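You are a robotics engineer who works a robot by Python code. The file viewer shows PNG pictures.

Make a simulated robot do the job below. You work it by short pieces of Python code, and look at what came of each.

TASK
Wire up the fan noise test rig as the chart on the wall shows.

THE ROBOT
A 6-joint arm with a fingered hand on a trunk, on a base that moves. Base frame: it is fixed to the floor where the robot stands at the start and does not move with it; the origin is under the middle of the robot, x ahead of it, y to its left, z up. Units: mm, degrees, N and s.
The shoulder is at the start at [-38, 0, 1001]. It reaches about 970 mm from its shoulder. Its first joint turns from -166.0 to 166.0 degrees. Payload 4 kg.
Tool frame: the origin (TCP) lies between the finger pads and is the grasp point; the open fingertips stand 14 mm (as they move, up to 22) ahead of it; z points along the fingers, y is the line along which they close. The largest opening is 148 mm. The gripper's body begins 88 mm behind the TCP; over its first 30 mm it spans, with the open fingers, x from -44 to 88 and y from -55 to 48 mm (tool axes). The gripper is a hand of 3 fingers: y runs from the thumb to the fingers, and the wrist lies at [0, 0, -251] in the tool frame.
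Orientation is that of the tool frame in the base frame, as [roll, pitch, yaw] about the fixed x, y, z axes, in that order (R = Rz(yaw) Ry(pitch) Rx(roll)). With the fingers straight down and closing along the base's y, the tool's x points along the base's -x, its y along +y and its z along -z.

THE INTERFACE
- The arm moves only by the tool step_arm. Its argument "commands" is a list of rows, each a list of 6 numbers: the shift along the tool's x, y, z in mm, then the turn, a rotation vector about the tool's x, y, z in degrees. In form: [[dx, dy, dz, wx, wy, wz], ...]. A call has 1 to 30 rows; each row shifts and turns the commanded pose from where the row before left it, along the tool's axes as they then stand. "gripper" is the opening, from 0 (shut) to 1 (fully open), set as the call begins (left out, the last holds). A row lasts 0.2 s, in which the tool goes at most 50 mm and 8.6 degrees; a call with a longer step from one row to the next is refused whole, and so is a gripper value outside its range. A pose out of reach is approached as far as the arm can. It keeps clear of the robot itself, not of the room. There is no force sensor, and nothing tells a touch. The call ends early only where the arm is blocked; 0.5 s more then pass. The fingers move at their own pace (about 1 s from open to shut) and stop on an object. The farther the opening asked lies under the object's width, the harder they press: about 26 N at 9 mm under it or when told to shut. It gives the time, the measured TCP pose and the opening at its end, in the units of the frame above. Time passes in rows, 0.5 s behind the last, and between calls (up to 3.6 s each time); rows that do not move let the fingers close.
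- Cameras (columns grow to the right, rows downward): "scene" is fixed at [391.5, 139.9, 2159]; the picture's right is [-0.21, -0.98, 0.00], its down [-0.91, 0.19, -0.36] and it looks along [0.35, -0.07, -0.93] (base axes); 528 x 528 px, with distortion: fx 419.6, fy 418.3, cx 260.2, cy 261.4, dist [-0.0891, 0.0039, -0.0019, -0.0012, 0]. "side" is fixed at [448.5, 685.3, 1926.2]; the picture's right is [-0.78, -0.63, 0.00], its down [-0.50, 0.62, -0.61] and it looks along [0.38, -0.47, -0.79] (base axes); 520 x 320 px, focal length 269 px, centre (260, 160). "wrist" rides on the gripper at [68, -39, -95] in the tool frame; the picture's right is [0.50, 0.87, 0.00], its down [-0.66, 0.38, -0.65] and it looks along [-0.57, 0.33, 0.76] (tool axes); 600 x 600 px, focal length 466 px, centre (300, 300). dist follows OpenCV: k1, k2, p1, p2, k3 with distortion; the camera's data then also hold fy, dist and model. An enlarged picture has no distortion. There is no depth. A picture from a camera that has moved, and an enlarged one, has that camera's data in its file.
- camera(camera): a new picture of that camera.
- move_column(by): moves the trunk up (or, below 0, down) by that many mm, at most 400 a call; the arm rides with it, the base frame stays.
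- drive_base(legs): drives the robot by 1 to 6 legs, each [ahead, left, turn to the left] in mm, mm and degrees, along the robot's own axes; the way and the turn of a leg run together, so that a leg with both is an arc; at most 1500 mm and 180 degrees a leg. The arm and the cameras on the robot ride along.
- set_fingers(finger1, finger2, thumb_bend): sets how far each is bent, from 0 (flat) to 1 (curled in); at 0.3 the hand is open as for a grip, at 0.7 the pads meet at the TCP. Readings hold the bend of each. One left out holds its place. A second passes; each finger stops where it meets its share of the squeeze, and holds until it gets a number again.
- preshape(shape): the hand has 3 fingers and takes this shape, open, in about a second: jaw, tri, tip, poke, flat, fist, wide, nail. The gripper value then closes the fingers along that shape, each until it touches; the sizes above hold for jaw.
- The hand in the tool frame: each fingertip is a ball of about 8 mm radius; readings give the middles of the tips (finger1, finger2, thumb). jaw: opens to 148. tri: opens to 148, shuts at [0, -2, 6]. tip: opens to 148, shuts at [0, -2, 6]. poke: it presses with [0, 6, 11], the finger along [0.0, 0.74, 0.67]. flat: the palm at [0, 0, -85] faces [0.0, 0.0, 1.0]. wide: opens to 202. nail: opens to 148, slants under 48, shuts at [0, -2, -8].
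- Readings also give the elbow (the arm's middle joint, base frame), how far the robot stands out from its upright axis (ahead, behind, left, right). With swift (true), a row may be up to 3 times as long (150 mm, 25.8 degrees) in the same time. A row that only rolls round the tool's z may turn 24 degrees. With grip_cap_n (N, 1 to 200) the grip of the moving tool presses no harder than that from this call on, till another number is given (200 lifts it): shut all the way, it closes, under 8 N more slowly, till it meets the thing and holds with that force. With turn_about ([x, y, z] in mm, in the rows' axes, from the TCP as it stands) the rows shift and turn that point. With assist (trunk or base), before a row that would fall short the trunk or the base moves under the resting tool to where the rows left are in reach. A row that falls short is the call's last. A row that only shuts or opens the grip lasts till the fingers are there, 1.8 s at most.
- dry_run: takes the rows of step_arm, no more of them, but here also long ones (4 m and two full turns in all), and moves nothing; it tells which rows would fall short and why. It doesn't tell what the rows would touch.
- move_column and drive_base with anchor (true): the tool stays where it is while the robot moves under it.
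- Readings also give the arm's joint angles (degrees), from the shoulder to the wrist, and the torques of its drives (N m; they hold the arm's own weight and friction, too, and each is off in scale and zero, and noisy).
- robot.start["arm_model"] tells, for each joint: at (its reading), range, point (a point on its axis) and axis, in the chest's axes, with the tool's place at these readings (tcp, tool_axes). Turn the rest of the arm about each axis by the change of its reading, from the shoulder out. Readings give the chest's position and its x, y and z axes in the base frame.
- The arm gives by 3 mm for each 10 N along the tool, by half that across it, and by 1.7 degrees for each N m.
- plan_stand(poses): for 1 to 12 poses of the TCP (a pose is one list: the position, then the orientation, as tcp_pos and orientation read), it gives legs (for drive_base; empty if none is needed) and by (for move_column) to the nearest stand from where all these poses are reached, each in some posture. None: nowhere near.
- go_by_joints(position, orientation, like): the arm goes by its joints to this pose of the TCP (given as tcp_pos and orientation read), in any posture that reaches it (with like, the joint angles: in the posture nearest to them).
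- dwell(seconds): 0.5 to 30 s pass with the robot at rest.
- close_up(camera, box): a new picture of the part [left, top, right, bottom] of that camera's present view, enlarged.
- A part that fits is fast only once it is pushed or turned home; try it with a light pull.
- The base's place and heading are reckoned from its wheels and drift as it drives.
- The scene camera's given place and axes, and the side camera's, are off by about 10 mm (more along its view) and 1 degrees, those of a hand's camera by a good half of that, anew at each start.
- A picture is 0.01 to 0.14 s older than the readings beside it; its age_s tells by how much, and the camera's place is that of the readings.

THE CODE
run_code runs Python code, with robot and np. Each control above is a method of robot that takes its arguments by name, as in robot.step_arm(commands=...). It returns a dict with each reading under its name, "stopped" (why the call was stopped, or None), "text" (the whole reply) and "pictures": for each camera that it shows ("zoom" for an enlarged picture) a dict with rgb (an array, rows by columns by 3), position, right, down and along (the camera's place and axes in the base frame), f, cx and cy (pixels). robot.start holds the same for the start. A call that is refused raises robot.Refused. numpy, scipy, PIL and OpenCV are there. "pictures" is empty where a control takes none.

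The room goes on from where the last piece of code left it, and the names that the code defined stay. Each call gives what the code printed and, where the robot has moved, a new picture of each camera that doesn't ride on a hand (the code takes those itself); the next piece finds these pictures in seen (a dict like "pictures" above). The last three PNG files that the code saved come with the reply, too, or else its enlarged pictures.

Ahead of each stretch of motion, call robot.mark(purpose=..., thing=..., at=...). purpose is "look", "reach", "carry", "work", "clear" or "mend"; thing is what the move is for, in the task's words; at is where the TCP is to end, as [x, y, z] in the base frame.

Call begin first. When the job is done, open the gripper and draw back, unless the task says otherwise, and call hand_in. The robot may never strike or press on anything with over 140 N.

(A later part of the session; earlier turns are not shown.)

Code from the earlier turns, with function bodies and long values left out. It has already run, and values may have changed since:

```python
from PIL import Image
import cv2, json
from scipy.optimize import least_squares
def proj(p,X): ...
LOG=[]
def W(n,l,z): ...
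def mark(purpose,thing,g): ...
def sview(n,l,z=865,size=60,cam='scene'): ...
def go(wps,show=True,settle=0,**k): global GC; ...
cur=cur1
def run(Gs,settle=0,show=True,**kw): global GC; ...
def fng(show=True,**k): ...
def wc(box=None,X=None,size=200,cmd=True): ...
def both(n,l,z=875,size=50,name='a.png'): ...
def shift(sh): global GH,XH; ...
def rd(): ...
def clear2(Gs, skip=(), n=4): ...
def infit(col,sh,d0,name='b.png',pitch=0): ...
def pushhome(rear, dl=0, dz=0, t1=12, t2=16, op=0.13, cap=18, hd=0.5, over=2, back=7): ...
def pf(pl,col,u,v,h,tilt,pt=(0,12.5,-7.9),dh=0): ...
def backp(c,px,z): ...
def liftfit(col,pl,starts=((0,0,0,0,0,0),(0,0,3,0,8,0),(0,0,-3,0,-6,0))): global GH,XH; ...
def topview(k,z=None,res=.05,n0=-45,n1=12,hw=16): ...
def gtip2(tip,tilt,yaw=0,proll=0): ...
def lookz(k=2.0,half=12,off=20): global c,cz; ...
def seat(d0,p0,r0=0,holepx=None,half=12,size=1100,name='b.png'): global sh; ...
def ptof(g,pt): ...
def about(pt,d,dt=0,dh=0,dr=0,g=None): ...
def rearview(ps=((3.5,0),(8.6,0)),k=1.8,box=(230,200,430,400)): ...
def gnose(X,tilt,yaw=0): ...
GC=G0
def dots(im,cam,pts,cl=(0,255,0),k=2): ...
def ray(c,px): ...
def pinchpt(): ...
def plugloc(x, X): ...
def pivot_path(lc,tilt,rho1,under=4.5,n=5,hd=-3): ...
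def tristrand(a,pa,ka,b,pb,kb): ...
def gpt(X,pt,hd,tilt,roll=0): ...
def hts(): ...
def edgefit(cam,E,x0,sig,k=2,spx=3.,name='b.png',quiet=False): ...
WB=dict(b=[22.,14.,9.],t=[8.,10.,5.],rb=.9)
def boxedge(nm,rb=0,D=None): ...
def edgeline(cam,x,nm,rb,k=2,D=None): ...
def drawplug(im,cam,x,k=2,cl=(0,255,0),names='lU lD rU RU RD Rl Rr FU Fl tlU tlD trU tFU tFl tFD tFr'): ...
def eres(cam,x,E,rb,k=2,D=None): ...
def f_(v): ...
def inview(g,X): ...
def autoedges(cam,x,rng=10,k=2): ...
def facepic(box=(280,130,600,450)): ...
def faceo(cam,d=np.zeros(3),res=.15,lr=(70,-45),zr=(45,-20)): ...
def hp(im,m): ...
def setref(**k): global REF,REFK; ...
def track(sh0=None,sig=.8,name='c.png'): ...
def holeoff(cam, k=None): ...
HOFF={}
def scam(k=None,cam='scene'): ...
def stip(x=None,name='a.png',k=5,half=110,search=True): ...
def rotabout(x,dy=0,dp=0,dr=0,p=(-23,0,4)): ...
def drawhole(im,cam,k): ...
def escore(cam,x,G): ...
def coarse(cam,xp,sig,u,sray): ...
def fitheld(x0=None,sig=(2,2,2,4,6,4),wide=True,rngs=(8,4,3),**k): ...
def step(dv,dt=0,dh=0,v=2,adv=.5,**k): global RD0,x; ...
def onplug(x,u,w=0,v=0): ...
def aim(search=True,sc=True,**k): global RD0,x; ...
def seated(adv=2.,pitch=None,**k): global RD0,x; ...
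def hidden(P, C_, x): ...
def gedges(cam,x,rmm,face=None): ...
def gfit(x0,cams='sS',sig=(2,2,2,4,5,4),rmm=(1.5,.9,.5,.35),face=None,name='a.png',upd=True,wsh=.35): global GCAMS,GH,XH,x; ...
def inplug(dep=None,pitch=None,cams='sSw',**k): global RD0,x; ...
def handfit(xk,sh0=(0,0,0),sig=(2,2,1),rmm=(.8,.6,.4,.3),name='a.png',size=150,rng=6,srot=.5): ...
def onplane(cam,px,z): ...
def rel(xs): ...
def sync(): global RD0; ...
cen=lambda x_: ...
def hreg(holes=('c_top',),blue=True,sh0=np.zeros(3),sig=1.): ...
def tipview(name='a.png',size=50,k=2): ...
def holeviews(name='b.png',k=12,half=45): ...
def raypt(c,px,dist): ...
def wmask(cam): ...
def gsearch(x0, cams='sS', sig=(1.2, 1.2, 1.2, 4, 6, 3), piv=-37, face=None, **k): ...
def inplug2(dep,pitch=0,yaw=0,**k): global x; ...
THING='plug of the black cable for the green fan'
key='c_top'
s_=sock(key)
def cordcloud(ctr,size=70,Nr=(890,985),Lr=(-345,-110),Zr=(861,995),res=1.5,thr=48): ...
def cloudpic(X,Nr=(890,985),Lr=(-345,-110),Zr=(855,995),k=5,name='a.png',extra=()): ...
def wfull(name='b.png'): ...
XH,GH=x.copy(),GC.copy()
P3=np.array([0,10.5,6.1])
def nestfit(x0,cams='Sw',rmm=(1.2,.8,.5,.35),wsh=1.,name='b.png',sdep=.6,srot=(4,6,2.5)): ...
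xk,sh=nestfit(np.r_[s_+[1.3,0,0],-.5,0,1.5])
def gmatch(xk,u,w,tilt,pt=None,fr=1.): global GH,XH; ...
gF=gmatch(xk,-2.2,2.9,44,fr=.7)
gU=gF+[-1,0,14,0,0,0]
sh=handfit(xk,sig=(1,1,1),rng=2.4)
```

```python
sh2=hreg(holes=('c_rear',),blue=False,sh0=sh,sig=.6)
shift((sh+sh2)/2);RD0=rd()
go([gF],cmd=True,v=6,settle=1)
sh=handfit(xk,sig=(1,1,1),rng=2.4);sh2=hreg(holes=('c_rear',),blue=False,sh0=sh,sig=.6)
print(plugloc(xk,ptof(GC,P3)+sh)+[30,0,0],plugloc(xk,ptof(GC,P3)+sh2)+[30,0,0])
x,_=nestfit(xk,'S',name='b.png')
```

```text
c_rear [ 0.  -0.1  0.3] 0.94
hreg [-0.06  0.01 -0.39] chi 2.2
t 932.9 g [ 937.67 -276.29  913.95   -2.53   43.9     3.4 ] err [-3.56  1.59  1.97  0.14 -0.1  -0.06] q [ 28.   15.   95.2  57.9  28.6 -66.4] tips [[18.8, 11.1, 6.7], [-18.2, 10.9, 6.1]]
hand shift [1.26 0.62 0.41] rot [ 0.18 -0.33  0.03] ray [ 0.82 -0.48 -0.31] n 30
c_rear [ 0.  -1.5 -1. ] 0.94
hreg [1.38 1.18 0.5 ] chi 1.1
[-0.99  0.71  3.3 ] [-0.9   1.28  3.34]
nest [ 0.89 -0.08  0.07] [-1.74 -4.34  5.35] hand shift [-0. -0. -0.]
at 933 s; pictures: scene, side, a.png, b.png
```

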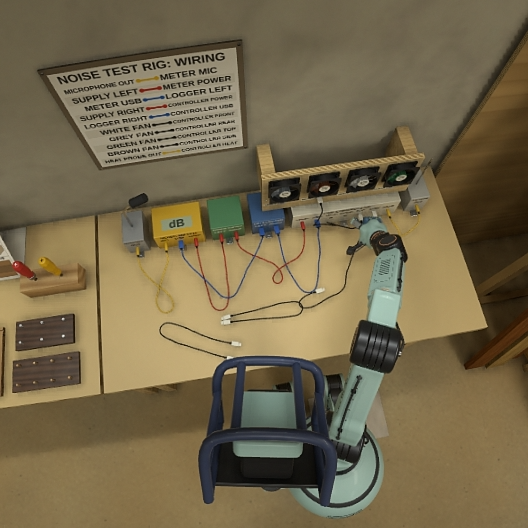

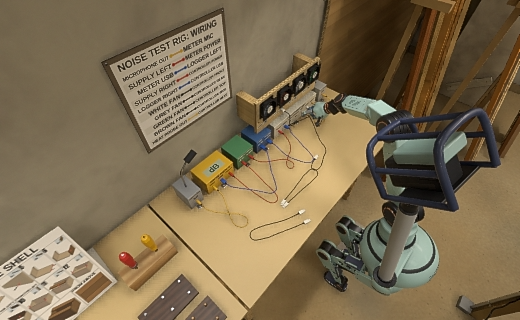

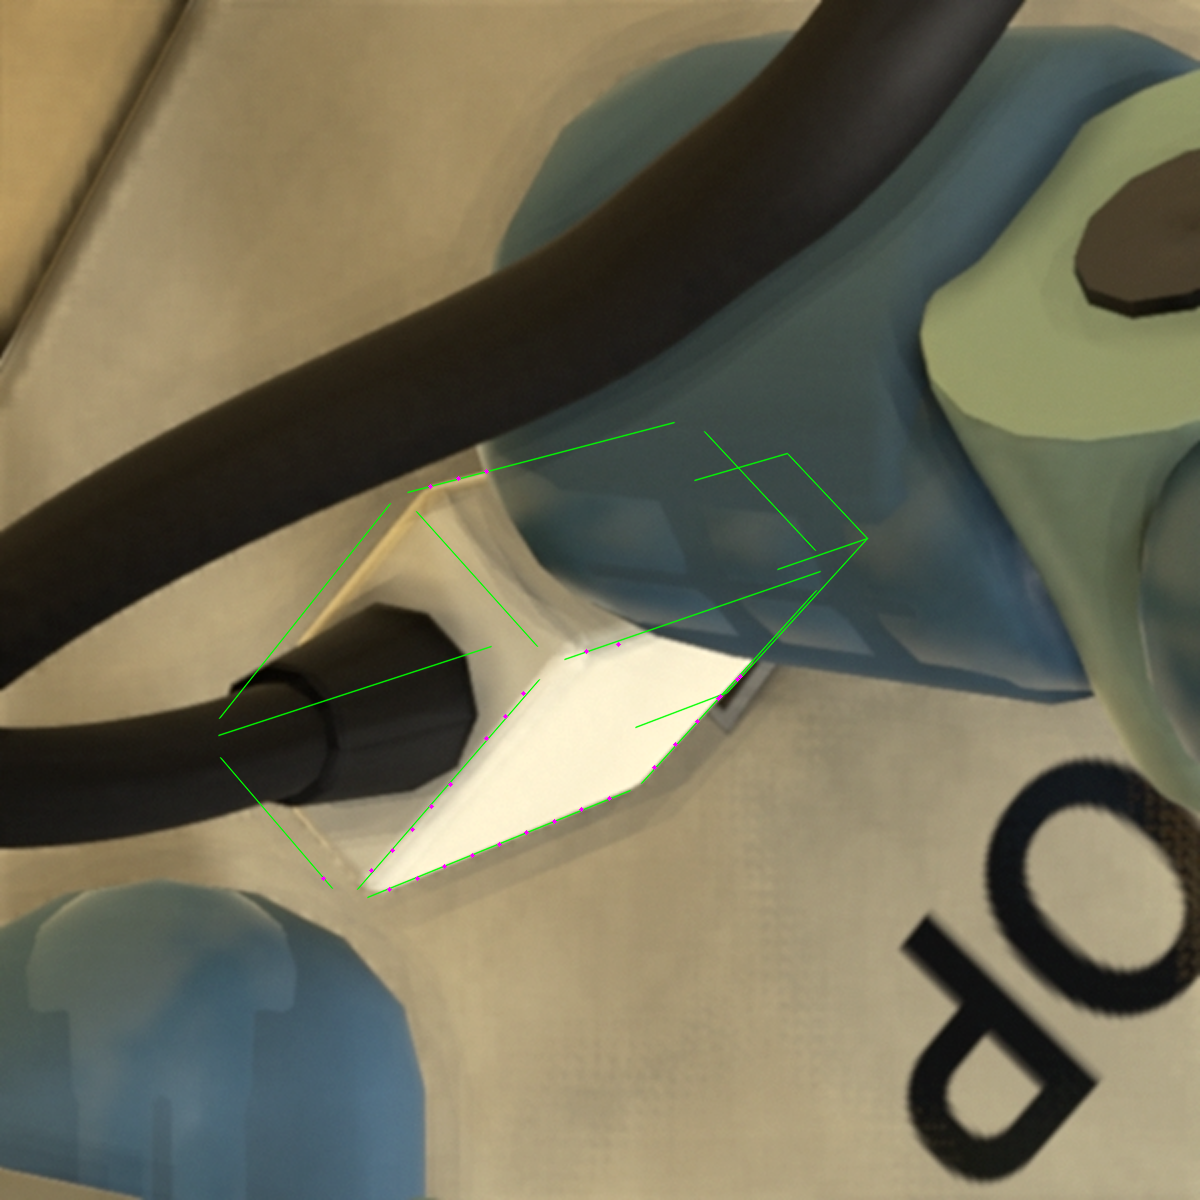

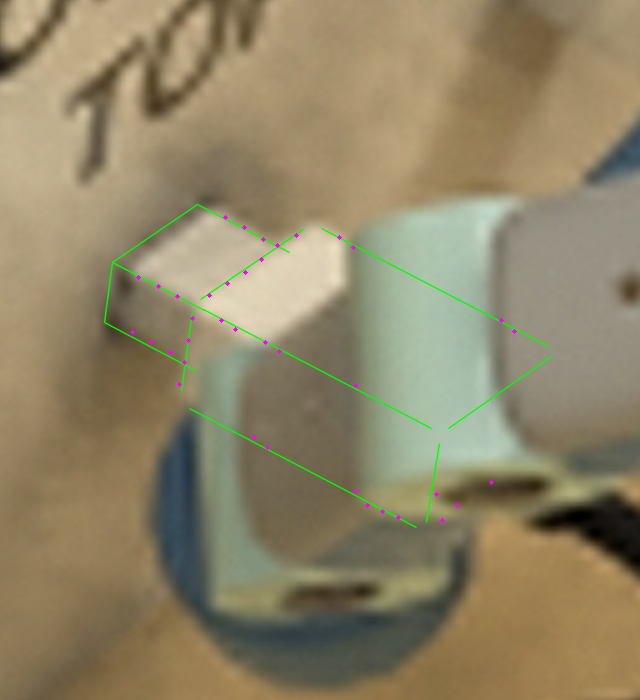

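```python
x,sh=nestfit(xk,'w',rmm=(1.8,1.4,1,.7,.5,.35),name='b.png',wsh=1.2,sdep=.2,srot=(2,2,1.5))
print(plugloc(x,ptof(GC,P3)+sh)+[30,0,0]);sh2=hreg(holes=('c_rear',),blue=False,sh0=sh,sig=.6);print(plugloc(x,ptof(GC,P3)+sh2)+[30,0,0]);tipview()
```

```text
nest [ 0.96 -0.02 -0.01] [-3.83 -3.76  4.41] hand shift [-0.48  1.79  0.83]
[-2.92  0.72  3.06]
c_rear [ 0.  -1.5 -1. ] 0.94
hreg [-0.42  1.6   1.1 ] chi 0.4
[-2.86  0.55  3.35]
at 933 s; pictures: b.png, a.png
```

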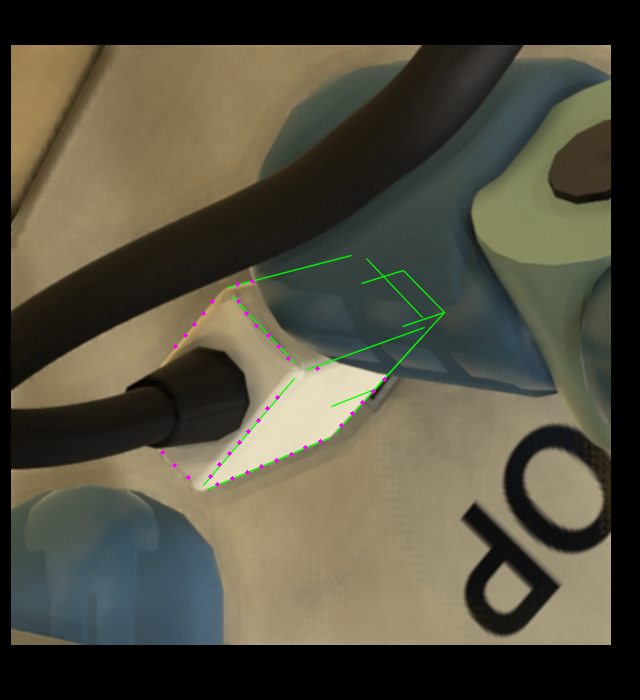

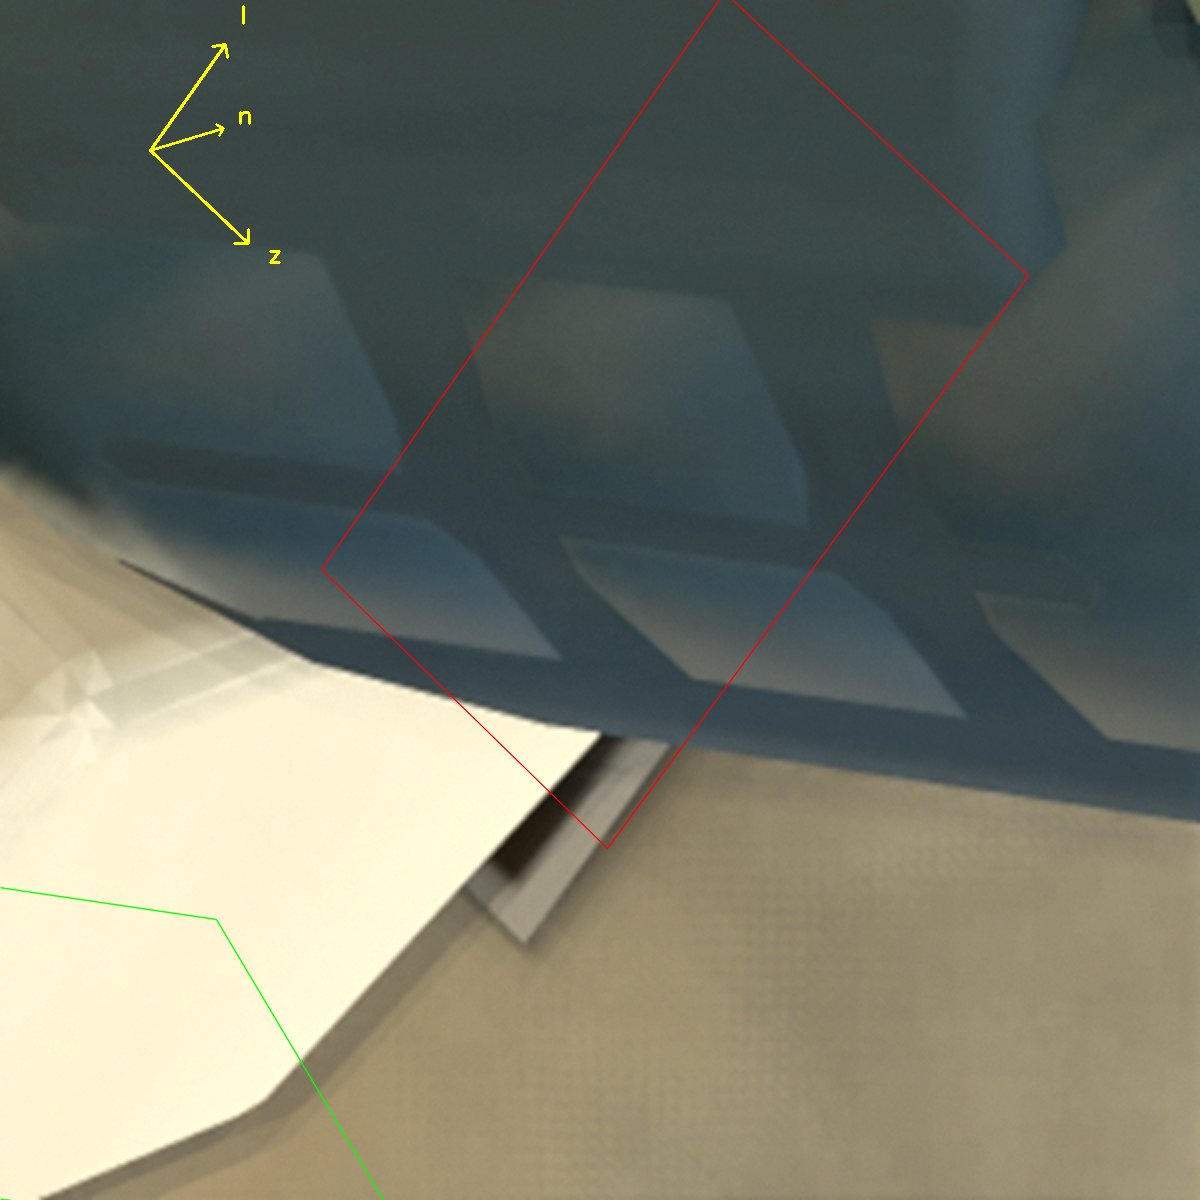

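```python
xk=x.copy();shift(np.array([-.3,1.55,.95]));RD0=rd()
run([GC+[.7,-.55,-.25,0,0,0]])
fng(a=.725,b=.725);print(cur['joint torques'])
x=gsearch(xk+[-.5,0,0,1,4,-1],sig=(1,1,1,3,4,3),face=s_[0],name='b.png');print(rel(x))
c=wc(X=W(*onplug(x,0)),size=200);Image.fromarray(np.clip(c['rgb']*1.3,0,255).astype(np.uint8)).resize((800,800)).save('c.png')
```

```text
t 933.3 g [ 939.01 -278.92  913.25   -2.53   43.9     3.4 ] err [-2.62 -2.04  0.57  0.14 -0.1  -0.06] q [ 28.   15.2  94.9  57.8  28.8 -66.2] tips [[18.8, 11.1, 6.7], [-18.2, 10.9, 6.1]]
t 934.6 bend [0.69, 0.68, 1.0] [[9.5, 3.7, 6.0], [-11.5, 2.9, 6.6], [-0.2, 28.1, -38.6]] w 36.8
[3.37, -18.47, 0.71, -7.17, 0.47, -0.27, 0.06]
plug rel [ 0.33 -0.62  0.14] ypr [-2.24  0.44  5.81] sd [0.08 0.08 0.16 0.33 0.7  0.53] n [55, 43] wrist off 
[[-6.0, 11.1, 0.1], [-6.3, -9.9, -0.1]]
at 935 s; pictures: scene, side, b.png, c.png
```

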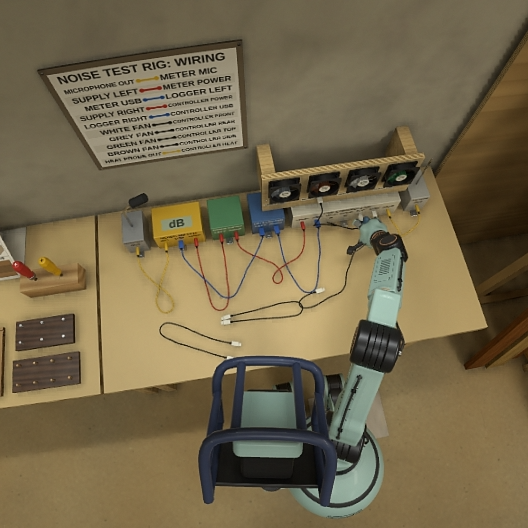

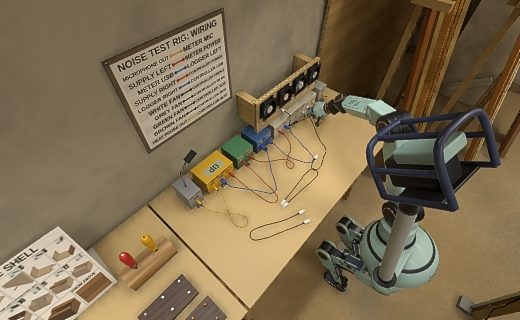

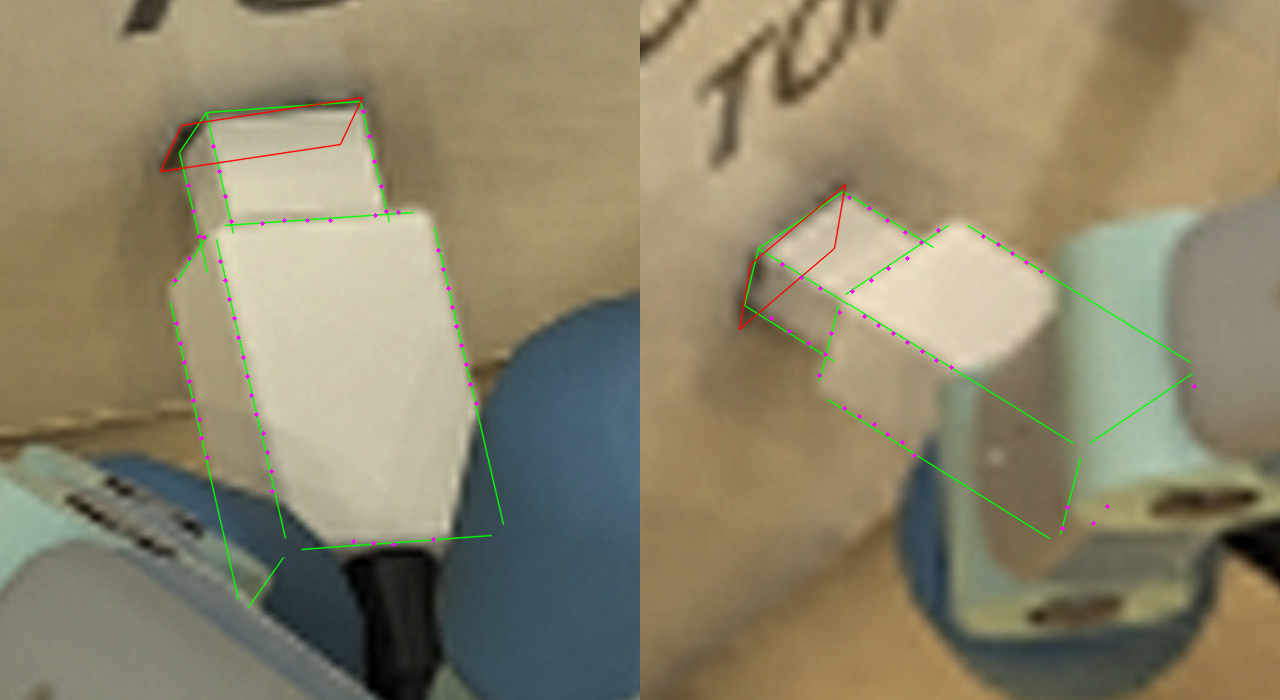

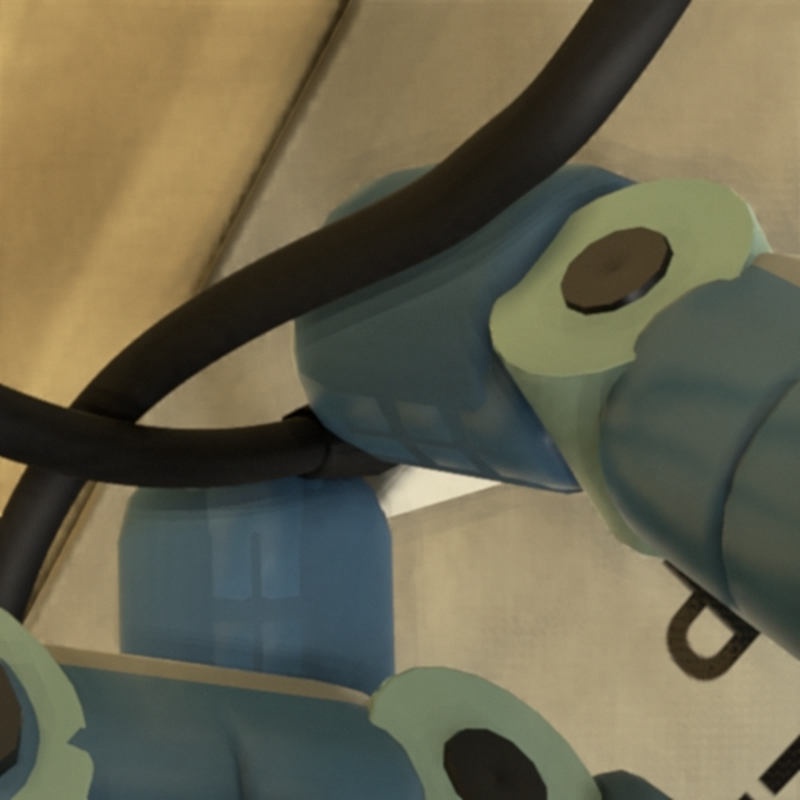

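```python
r=robot.camera(camera='wrist');print({k:r[k] for k in r if k not in('pictures','text')})
both(*onplug(x,0),22,'a.png')
```

```text
{'stopped': None, 'taken': ''}
at 935 s; pictures: a.png
```

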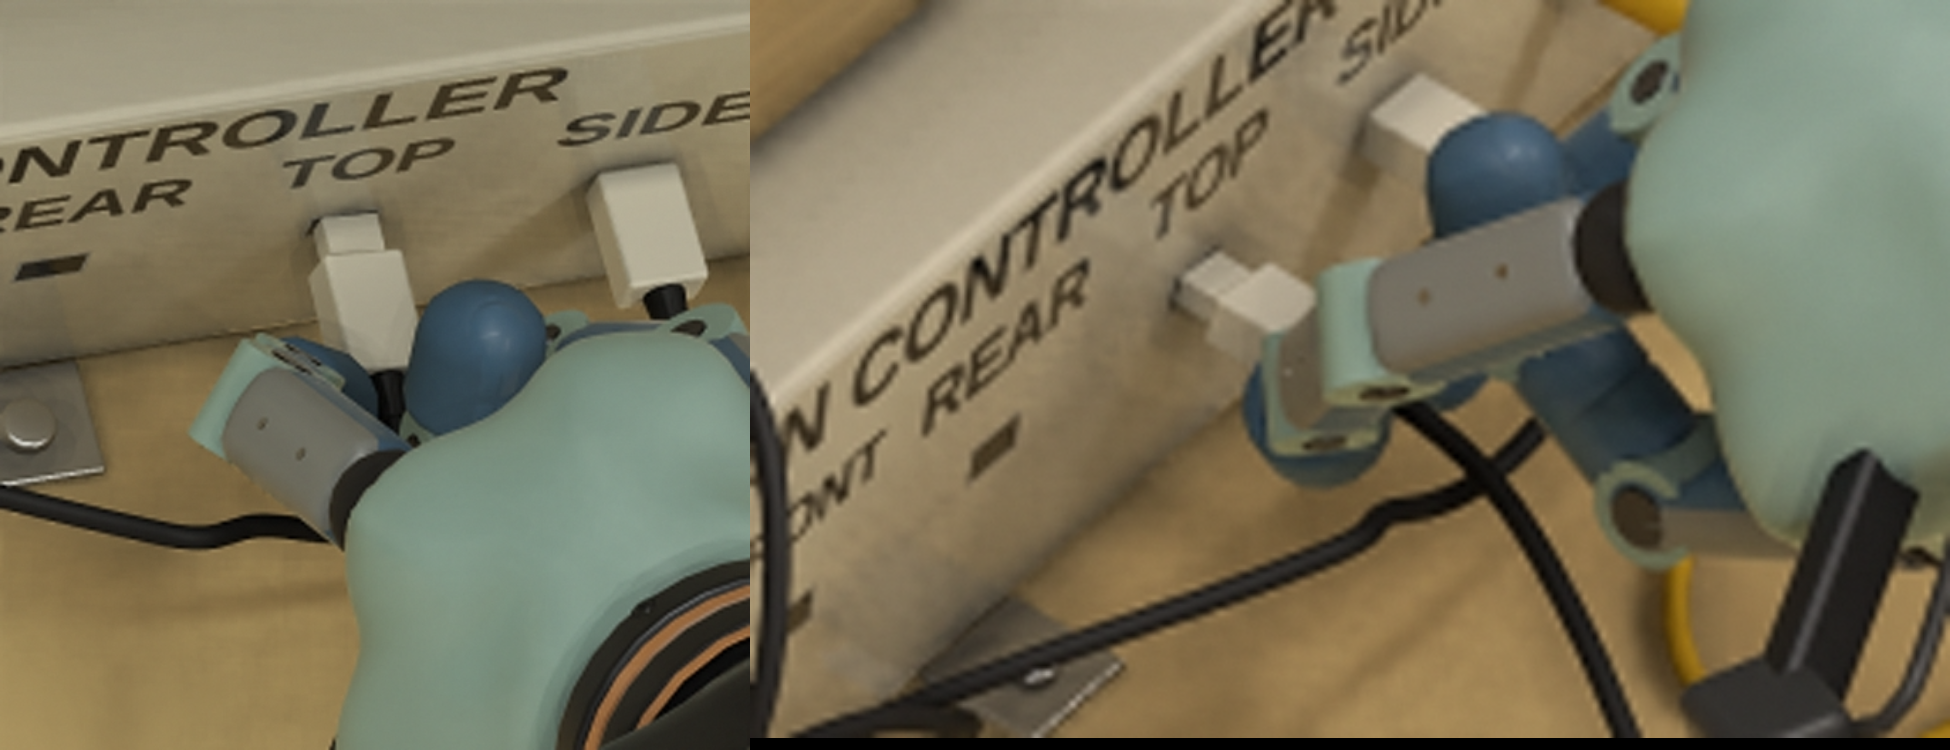

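```python
for r in LOG:
    if 850<r['time']<885 or r['time']>929: print(r['time'],r['bend'],r['fingertips'][:2],r['joint torques'][5],r['text'].split('\n')[0][:110])
```

```text
854.7 [0.7, 0.7, 1.0] [[6.8, 1.7, 5.1], [-7.1, 1.9, 5.9]] -0.54 time: 854.7
855.9 [0.63, 0.63, 1.0] [[17.8, 10.4, 6.3], [-17.8, 10.1, 6.6]] -0.44 time: 855.9
861.0 [0.63, 0.63, 1.0] [[19.0, 12.0, 6.2], [-17.8, 10.1, 6.6]] 0.54 time: 861.0
862.1 [0.63, 0.63, 1.0] [[19.0, 12.0, 6.2], [-18.2, 10.7, 6.2]] 0.17 time: 862.1
863.0 [0.63, 0.63, 1.0] [[18.0, 11.1, 6.7], [-16.7, 11.3, 6.3]] -0.25 time: 863.0
865.3 [0.64, 0.64, 1.0] [[17.5, 8.9, 7.7], [-18.5, 9.4, 5.6]] 0.36 time: 865.3
867.2 [0.64, 0.64, 1.0] [[14.9, 8.5, 8.5], [-16.8, 8.4, 5.6]] 0.31 time: 867.2
868.5 [0.66, 0.64, 1.0] [[11.9, 6.8, 7.4], [-13.6, 9.6, 8.9]] 0.33 time: 868.5
870.0 [0.69, 0.69, 0.58] [[16.7, 9.4, -8.5], [-16.8, 9.7, -7.7]] 0.45 time: 870.0
871.3 [0.69, 0.69, 0.89] [[16.7, 9.4, -8.5], [-16.8, 9.7, -7.7]] 0.37 time: 871.3
872.9 [0.69, 0.69, 1.0] [[16.7, 9.4, -8.5], [-16.8, 9.7, -7.7]] 0.41 time: 872.9
873.8 [0.69, 0.69, 1.0] [[16.7, 9.4, -8.5], [-16.8, 9.7, -7.7]] 0.39 time: 873.8
875.0 [0.72, 0.72, 1.0] [[13.7, 6.0, -9.5], [-13.5, 5.3, -9.2]] 0.32 time: 875.0
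876.4 [0.72, 0.72, 1.0] [[13.7, 6.0, -9.5], [-13.5, 5.3, -9.2]] 0.31 time: 876.4
881.7 [0.72, 0.72, 1.0] [[13.7, 6.0, -9.5], [-13.5, 5.3, -9.2]] -0.6 time: 881.7
882.6 [0.72, 0.72, 1.0] [[13.7, 6.0, -9.5], [-13.5, 5.3, -9.2]] -0.63 time: 882.6
883.7 [0.72, 0.72, 1.0] [[13.7, 6.0, -9.5], [-13.5, 5.3, -9.2]] -0.8 time: 883.7
929.7 [0.69, 0.69, 0.57] [[16.7, 10.0, -7.6], [-16.4, 8.9, -7.7]] -0.26 time: 929.7
931.0 [0.68, 0.69, 0.93] [[12.9, 8.5, 1.2], [-12.7, 7.0, 0.9]] -0.38 time: 931.0
932.1 [0.63, 0.63, 1.0] [[18.8, 11.1, 6.7], [-18.2, 10.9, 6.1]] -0.38 time: 932.1
932.9 [0.63, 0.63, 1.0] [[18.8, 11.1, 6.7], [-18.2, 10.9, 6.1]] -0.33 time: 932.9
933.3 [0.63, 0.63, 1.0] [[18.8, 11.1, 6.7], [-18.2, 10.9, 6.1]] -0.2 time: 933.3
934.6 [0.69, 0.68, 1.0] [[9.5, 3.7, 6.0], [-11.5, 2.9, 6.6]] -0.27 time: 934.6
at 935 s; pictures: none, as the robot has not moved
```

```python
for r in LOG:
    if 885<r['time']<912 or 820<r['time']<850: print(r['time'],r['bend'],r['fingertips'][:2],r['joint torques'][5])
```

```text
820.1 [0.71, 0.71, 1.0] [[8.3, 2.2, 3.1], [-7.9, 2.7, 3.9]] -0.17
821.6 [0.7, 0.71, 1.0] [[8.3, 2.2, 3.1], [-7.9, 2.7, 3.9]] -0.45
823.3 [0.71, 0.71, 1.0] [[8.1, 1.3, 4.0], [-8.0, 0.5, 3.4]] -1.17
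824.7 [0.71, 0.72, 1.0] [[8.3, -1.7, 2.9], [-8.4, -2.3, 2.9]] -1.94
826.3 [0.72, 0.72, 1.0] [[7.8, -4.3, 2.4], [-7.8, -4.8, 2.0]] -2.65
827.1 [0.72, 0.73, 1.0] [[7.9, -6.2, 0.7], [-8.2, -5.2, 1.3]] -3.06
828.2 [0.71, 0.71, 1.0] [[8.6, 0.7, 3.9], [-7.9, 1.2, 3.6]] -0.27
829.5 [0.62, 0.62, 1.0] [[19.9, 11.3, 6.3], [-19.6, 11.1, 5.7]] -0.49
833.1 [0.62, 0.62, 1.0] [[19.9, 11.3, 6.3], [-19.6, 11.1, 5.7]] 0.25
834.7 [0.62, 0.62, 1.0] [[19.9, 11.3, 6.3], [-19.6, 11.1, 5.7]] 0.1
835.4 [0.62, 0.62, 1.0] [[19.9, 11.3, 6.3], [-19.6, 11.1, 5.7]] 0.14
836.7 [0.65, 0.65, 1.0] [[13.5, 7.6, 6.9], [-13.9, 8.1, 6.8]] 0.19
839.1 [0.68, 0.67, 1.0] [[11.3, 5.1, 6.3], [-11.4, 6.9, 5.8]] 0.19
840.4 [0.64, 0.64, 1.0] [[16.4, 9.3, 6.0], [-15.4, 9.0, 5.8]] 0.27
841.3 [0.64, 0.64, 0.99] [[17.3, 9.6, 6.5], [-15.4, 9.0, 5.8]] 0.32
842.5 [0.7, 0.7, 1.0] [[9.2, 2.1, 6.3], [-8.5, 3.3, 4.2]] -0.11
844.4 [0.75, 0.71, 1.0] [[1.8, -4.2, -0.8], [-3.6, 4.6, 3.9]] 0.23
845.4 [0.63, 0.62, 1.0] [[18.3, 10.4, 6.5], [-18.6, 10.9, 5.5]] 0.22
846.7 [0.62, 0.62, 1.0] [[20.3, 11.0, 5.8], [-18.6, 10.9, 5.5]] 0.25
847.9 [0.65, 0.65, 1.0] [[13.1, 7.3, 8.7], [-12.6, 6.8, 8.8]] -0.47
849.5 [0.66, 0.66, 1.0] [[13.0, 2.5, 8.8], [-12.7, 3.1, 9.2]] 0.28
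885.5 [0.72, 0.72, 1.0] [[13.7, 6.0, -9.5], [-13.4, 5.3, -8.8]] -0.82
886.7 [0.72, 0.72, 1.0] [[13.0, 5.1, -8.5], [-13.7, 6.9, -9.0]] -0.5
888.0 [0.72, 0.72, 1.0] [[13.4, 5.3, -9.7], [-13.5, 5.0, -9.8]] -1.11
888.9 [0.72, 0.72, 1.0] [[13.7, 5.2, -10.0], [-13.5, 5.0, -9.8]] -1.02
890.3 [0.69, 0.69, 0.57] [[16.7, 9.7, -8.5], [-18.4, 10.2, -8.8]] -0.44
891.6 [0.7, 0.71, 0.93] [[11.8, 6.6, -0.8], [-10.8, 6.4, -1.9]] -0.56
892.6 [0.63, 0.63, 1.0] [[18.4, 11.1, 6.0], [-17.8, 11.6, 6.1]] -0.42
893.6 [0.63, 0.63, 1.0] [[18.4, 11.1, 6.0], [-17.8, 11.6, 6.1]] -0.52
894.8 [0.7, 0.7, 1.0] [[7.6, 3.0, 5.1], [-8.1, 3.1, 4.8]] -0.44
895.8 [0.7, 0.7, 1.0] [[7.6, 5.4, 4.9], [-8.1, 4.1, 5.4]] -0.37
897.8 [0.7, 0.7, 1.0] [[7.6, 5.4, 4.9], [-8.5, 4.5, 5.6]] -0.8
898.7 [0.7, 0.7, 1.0] [[7.6, 5.4, 4.9], [-8.5, 4.5, 5.6]] -0.78
900.6 [0.71, 0.71, 1.0] [[7.9, 2.0, 3.8], [-6.9, 1.7, 3.7]] -2.18
902.0 [0.71, 0.71, 1.0] [[7.5, -0.7, 3.1], [-7.8, -0.9, 4.0]] -2.93
902.7 [0.7, 0.7, 1.0] [[7.0, 5.0, 4.3], [-8.2, 5.4, 5.0]] -0.62
903.9 [0.63, 0.63, 1.0] [[18.0, 9.9, 5.2], [-18.5, 9.9, 6.5]] -0.78
905.0 [0.63, 0.63, 1.0] [[18.0, 9.9, 5.2], [-18.5, 9.9, 6.5]] -0.71
908.0 [0.7, 0.7, 0.57] [[16.7, 9.9, -8.9], [-17.3, 8.7, -8.6]] 0.28
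909.3 [0.7, 0.7, 0.88] [[16.7, 9.9, -8.9], [-17.3, 8.7, -8.6]] 0.16
911.0 [0.7, 0.7, 1.0] [[15.6, 9.4, -9.2], [-17.3, 8.7, -8.6]] 0.19
at 935 s; pictures: none, as the robot has not moved
```

```python
fng(a=.725,b=.725);print(cur['joint torques'])
x=gsearch(x,sig=(1,1,1,3,4,3),face=s_[0],name='b.png');print(rel(x))
c=wc(X=W(*onplug(x,0)),size=200);Image.fromarray(np.clip(c['rgb']*1.3,0,255).astype(np.uint8)).resize((800,800)).save('c.png')
```

```text
t 935.5 bend [0.69, 0.68, 1.0] [[8.9, 5.3, 6.0], [-12.4, 3.3, 7.4], [0.8, 28.1, -40.7]] w 37.5
[3.86, -18.73, 0.52, -8.0, 0.46, -0.65, 0.09]
plug rel [ 0.46 -0.98  0.47] ypr [-1.72  1.23  7.64] sd [0.07 0.09 0.16 0.33 0.66 0.51] n [56, 44] wrist off 
[[-4.9, 11.3, 0.9], [-5.7, -10.1, 0.1]]
at 936 s; pictures: scene, side, b.png, c.png
```

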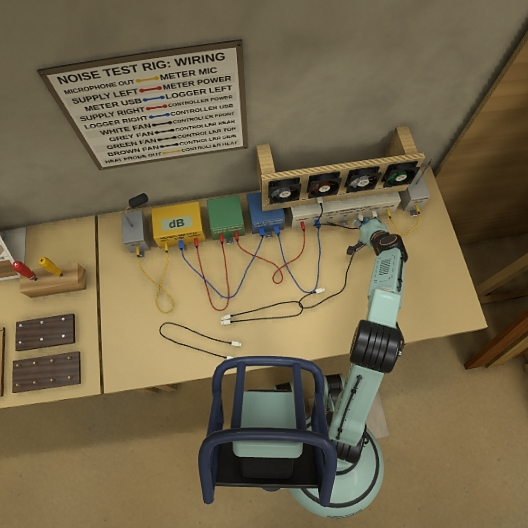

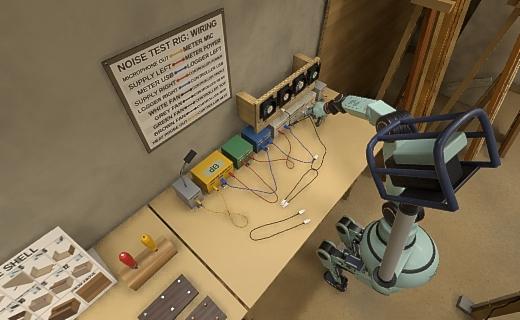

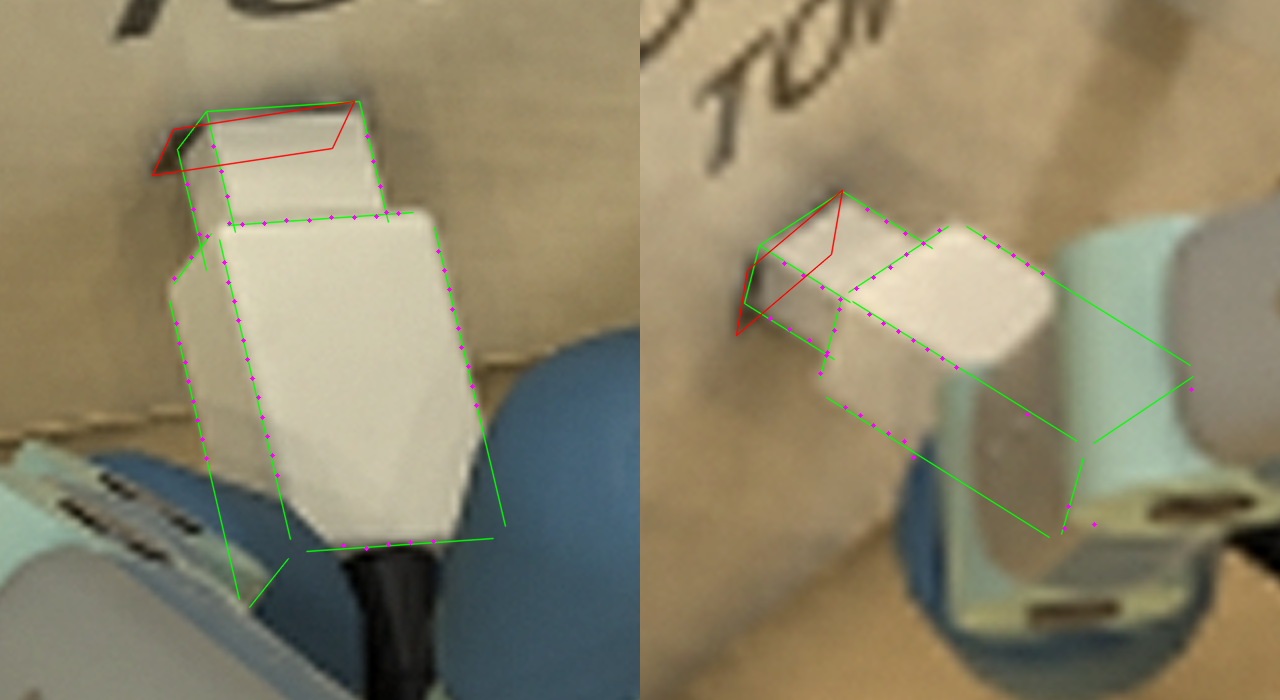

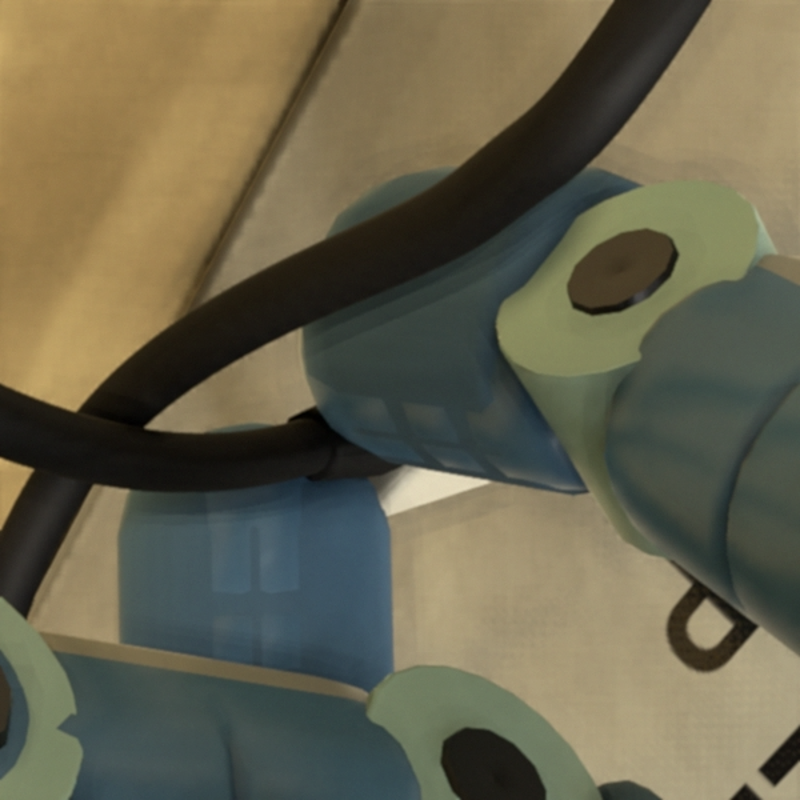

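```python
run([GC+[-1,.3,0,0,0,0],GC+[-2,.5,0,0,0,0]],settle=1);print(cur['bend'],cur['joint torques'])
x=gsearch(x+[-.5,.3,0,0,0,0],sig=(1,1,1,3,4,3),face=s_[0],name='b.png');print(rel(x))
c=wc(X=W(*onplug(x,0)),size=200);Image.fromarray(np.clip(c['rgb']*1.3,0,255).astype(np.uint8)).resize((800,800)).save('c.png')
```

```text
t 936.6 g [ 937.45 -277.92  912.94   -2.53   43.9     3.5 ] err [-2.17 -1.54  0.27  0.14 -0.1   0.04] q [ 28.1  14.9  95.3  58.   28.7 -66.5] tips [[4.5, 1.1, 3.7], [-2.8, 0.4, 2.6]]
[0.72, 0.73, 1.0] [3.09, -18.09, 0.37, -7.2, 0.39, -0.23, 0.06]
plug rel [ 1.03  1.34 -3.25] ypr [3.04 0.14 3.58] sd [0.13 0.21 0.32 0.65 1.06 1.27] n [12, 21] wrist off 
[[-11.5, 8.6, 3.4], [-13.5, 1.5, 3.7]]
at 937 s; pictures: scene, side, b.png, c.png
```

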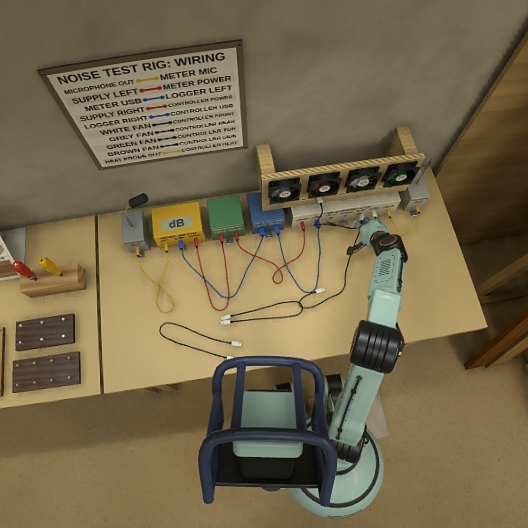

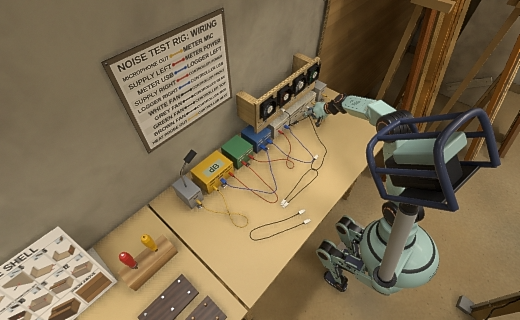

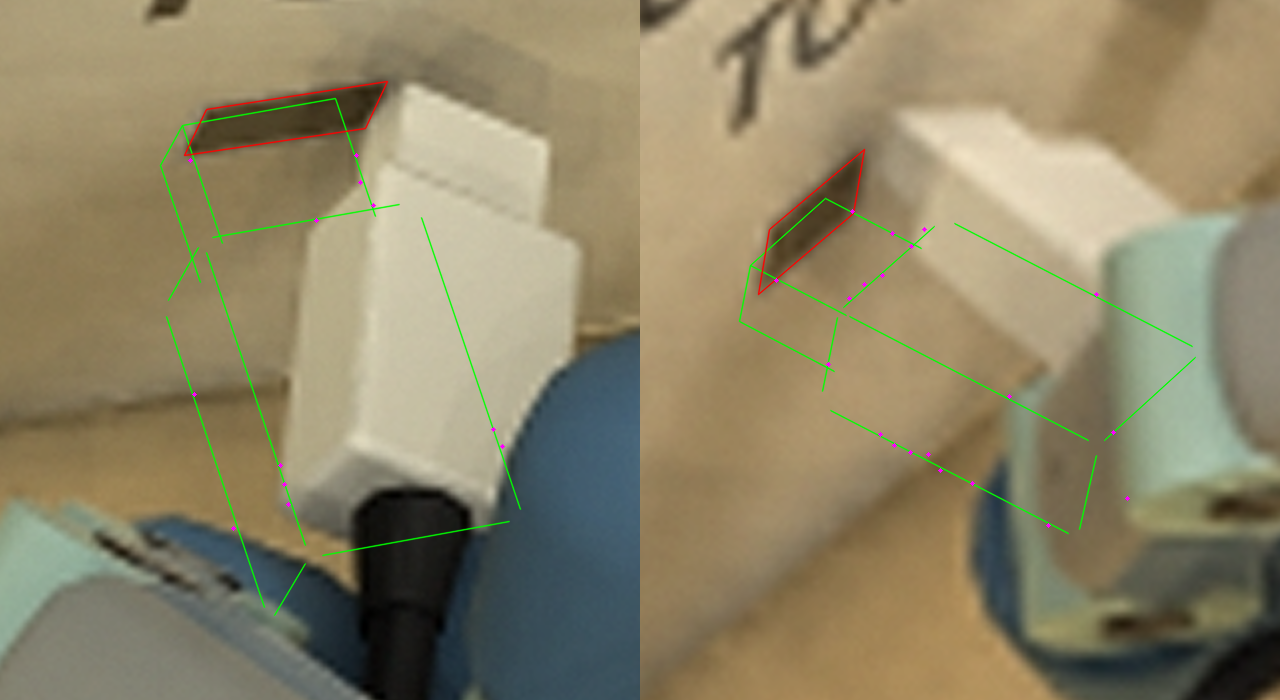

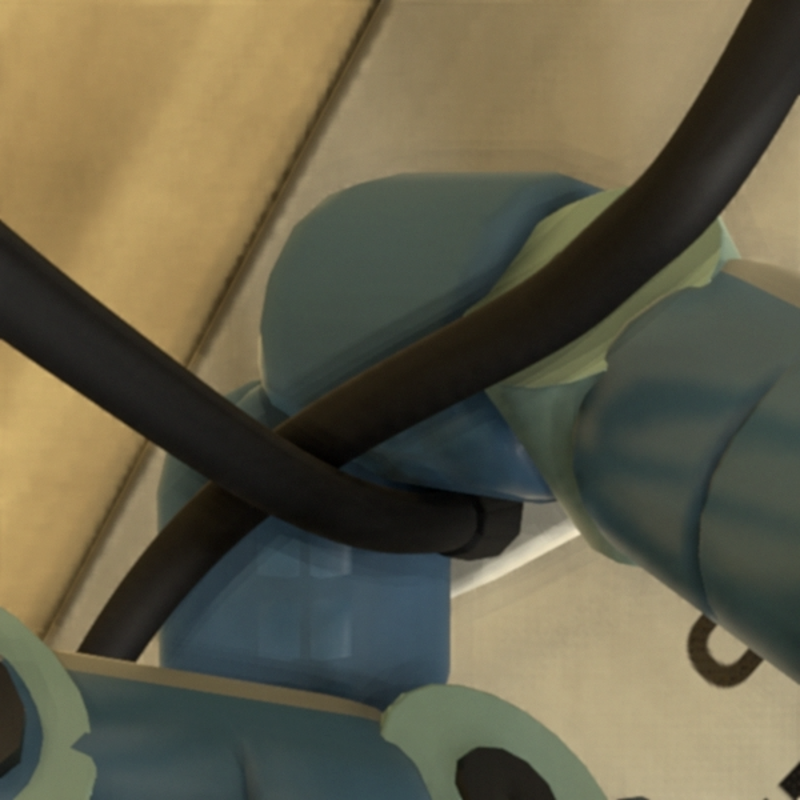

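```python
cs=sview(*(s_+[-15,-3,3]),25,'scene');cS=sview(*(s_+[-15,-3,3]),25,'side')
x=gsearch(np.r_[s_+[-1.5,-11,4],-16,12,25],sig=(2,2,3,6,8,10),name='b.png',upd=False);print(rel(x))
both(*(s_+[-35,0,0]),45,'a.png');wfull('c.png')
```

```text
plug rel [ -0.67 -11.31  -3.98] ypr [-20.2    3.76  35.15] sd [0.1  0.1  0.19 0.24 0.58 0.79] n [32, 26] wrist off 
[[-13.9, 7.4, 3.9], [-12.9, 1.3, 8.0]]
at 937 s; pictures: b.png, a.png, c.png
```

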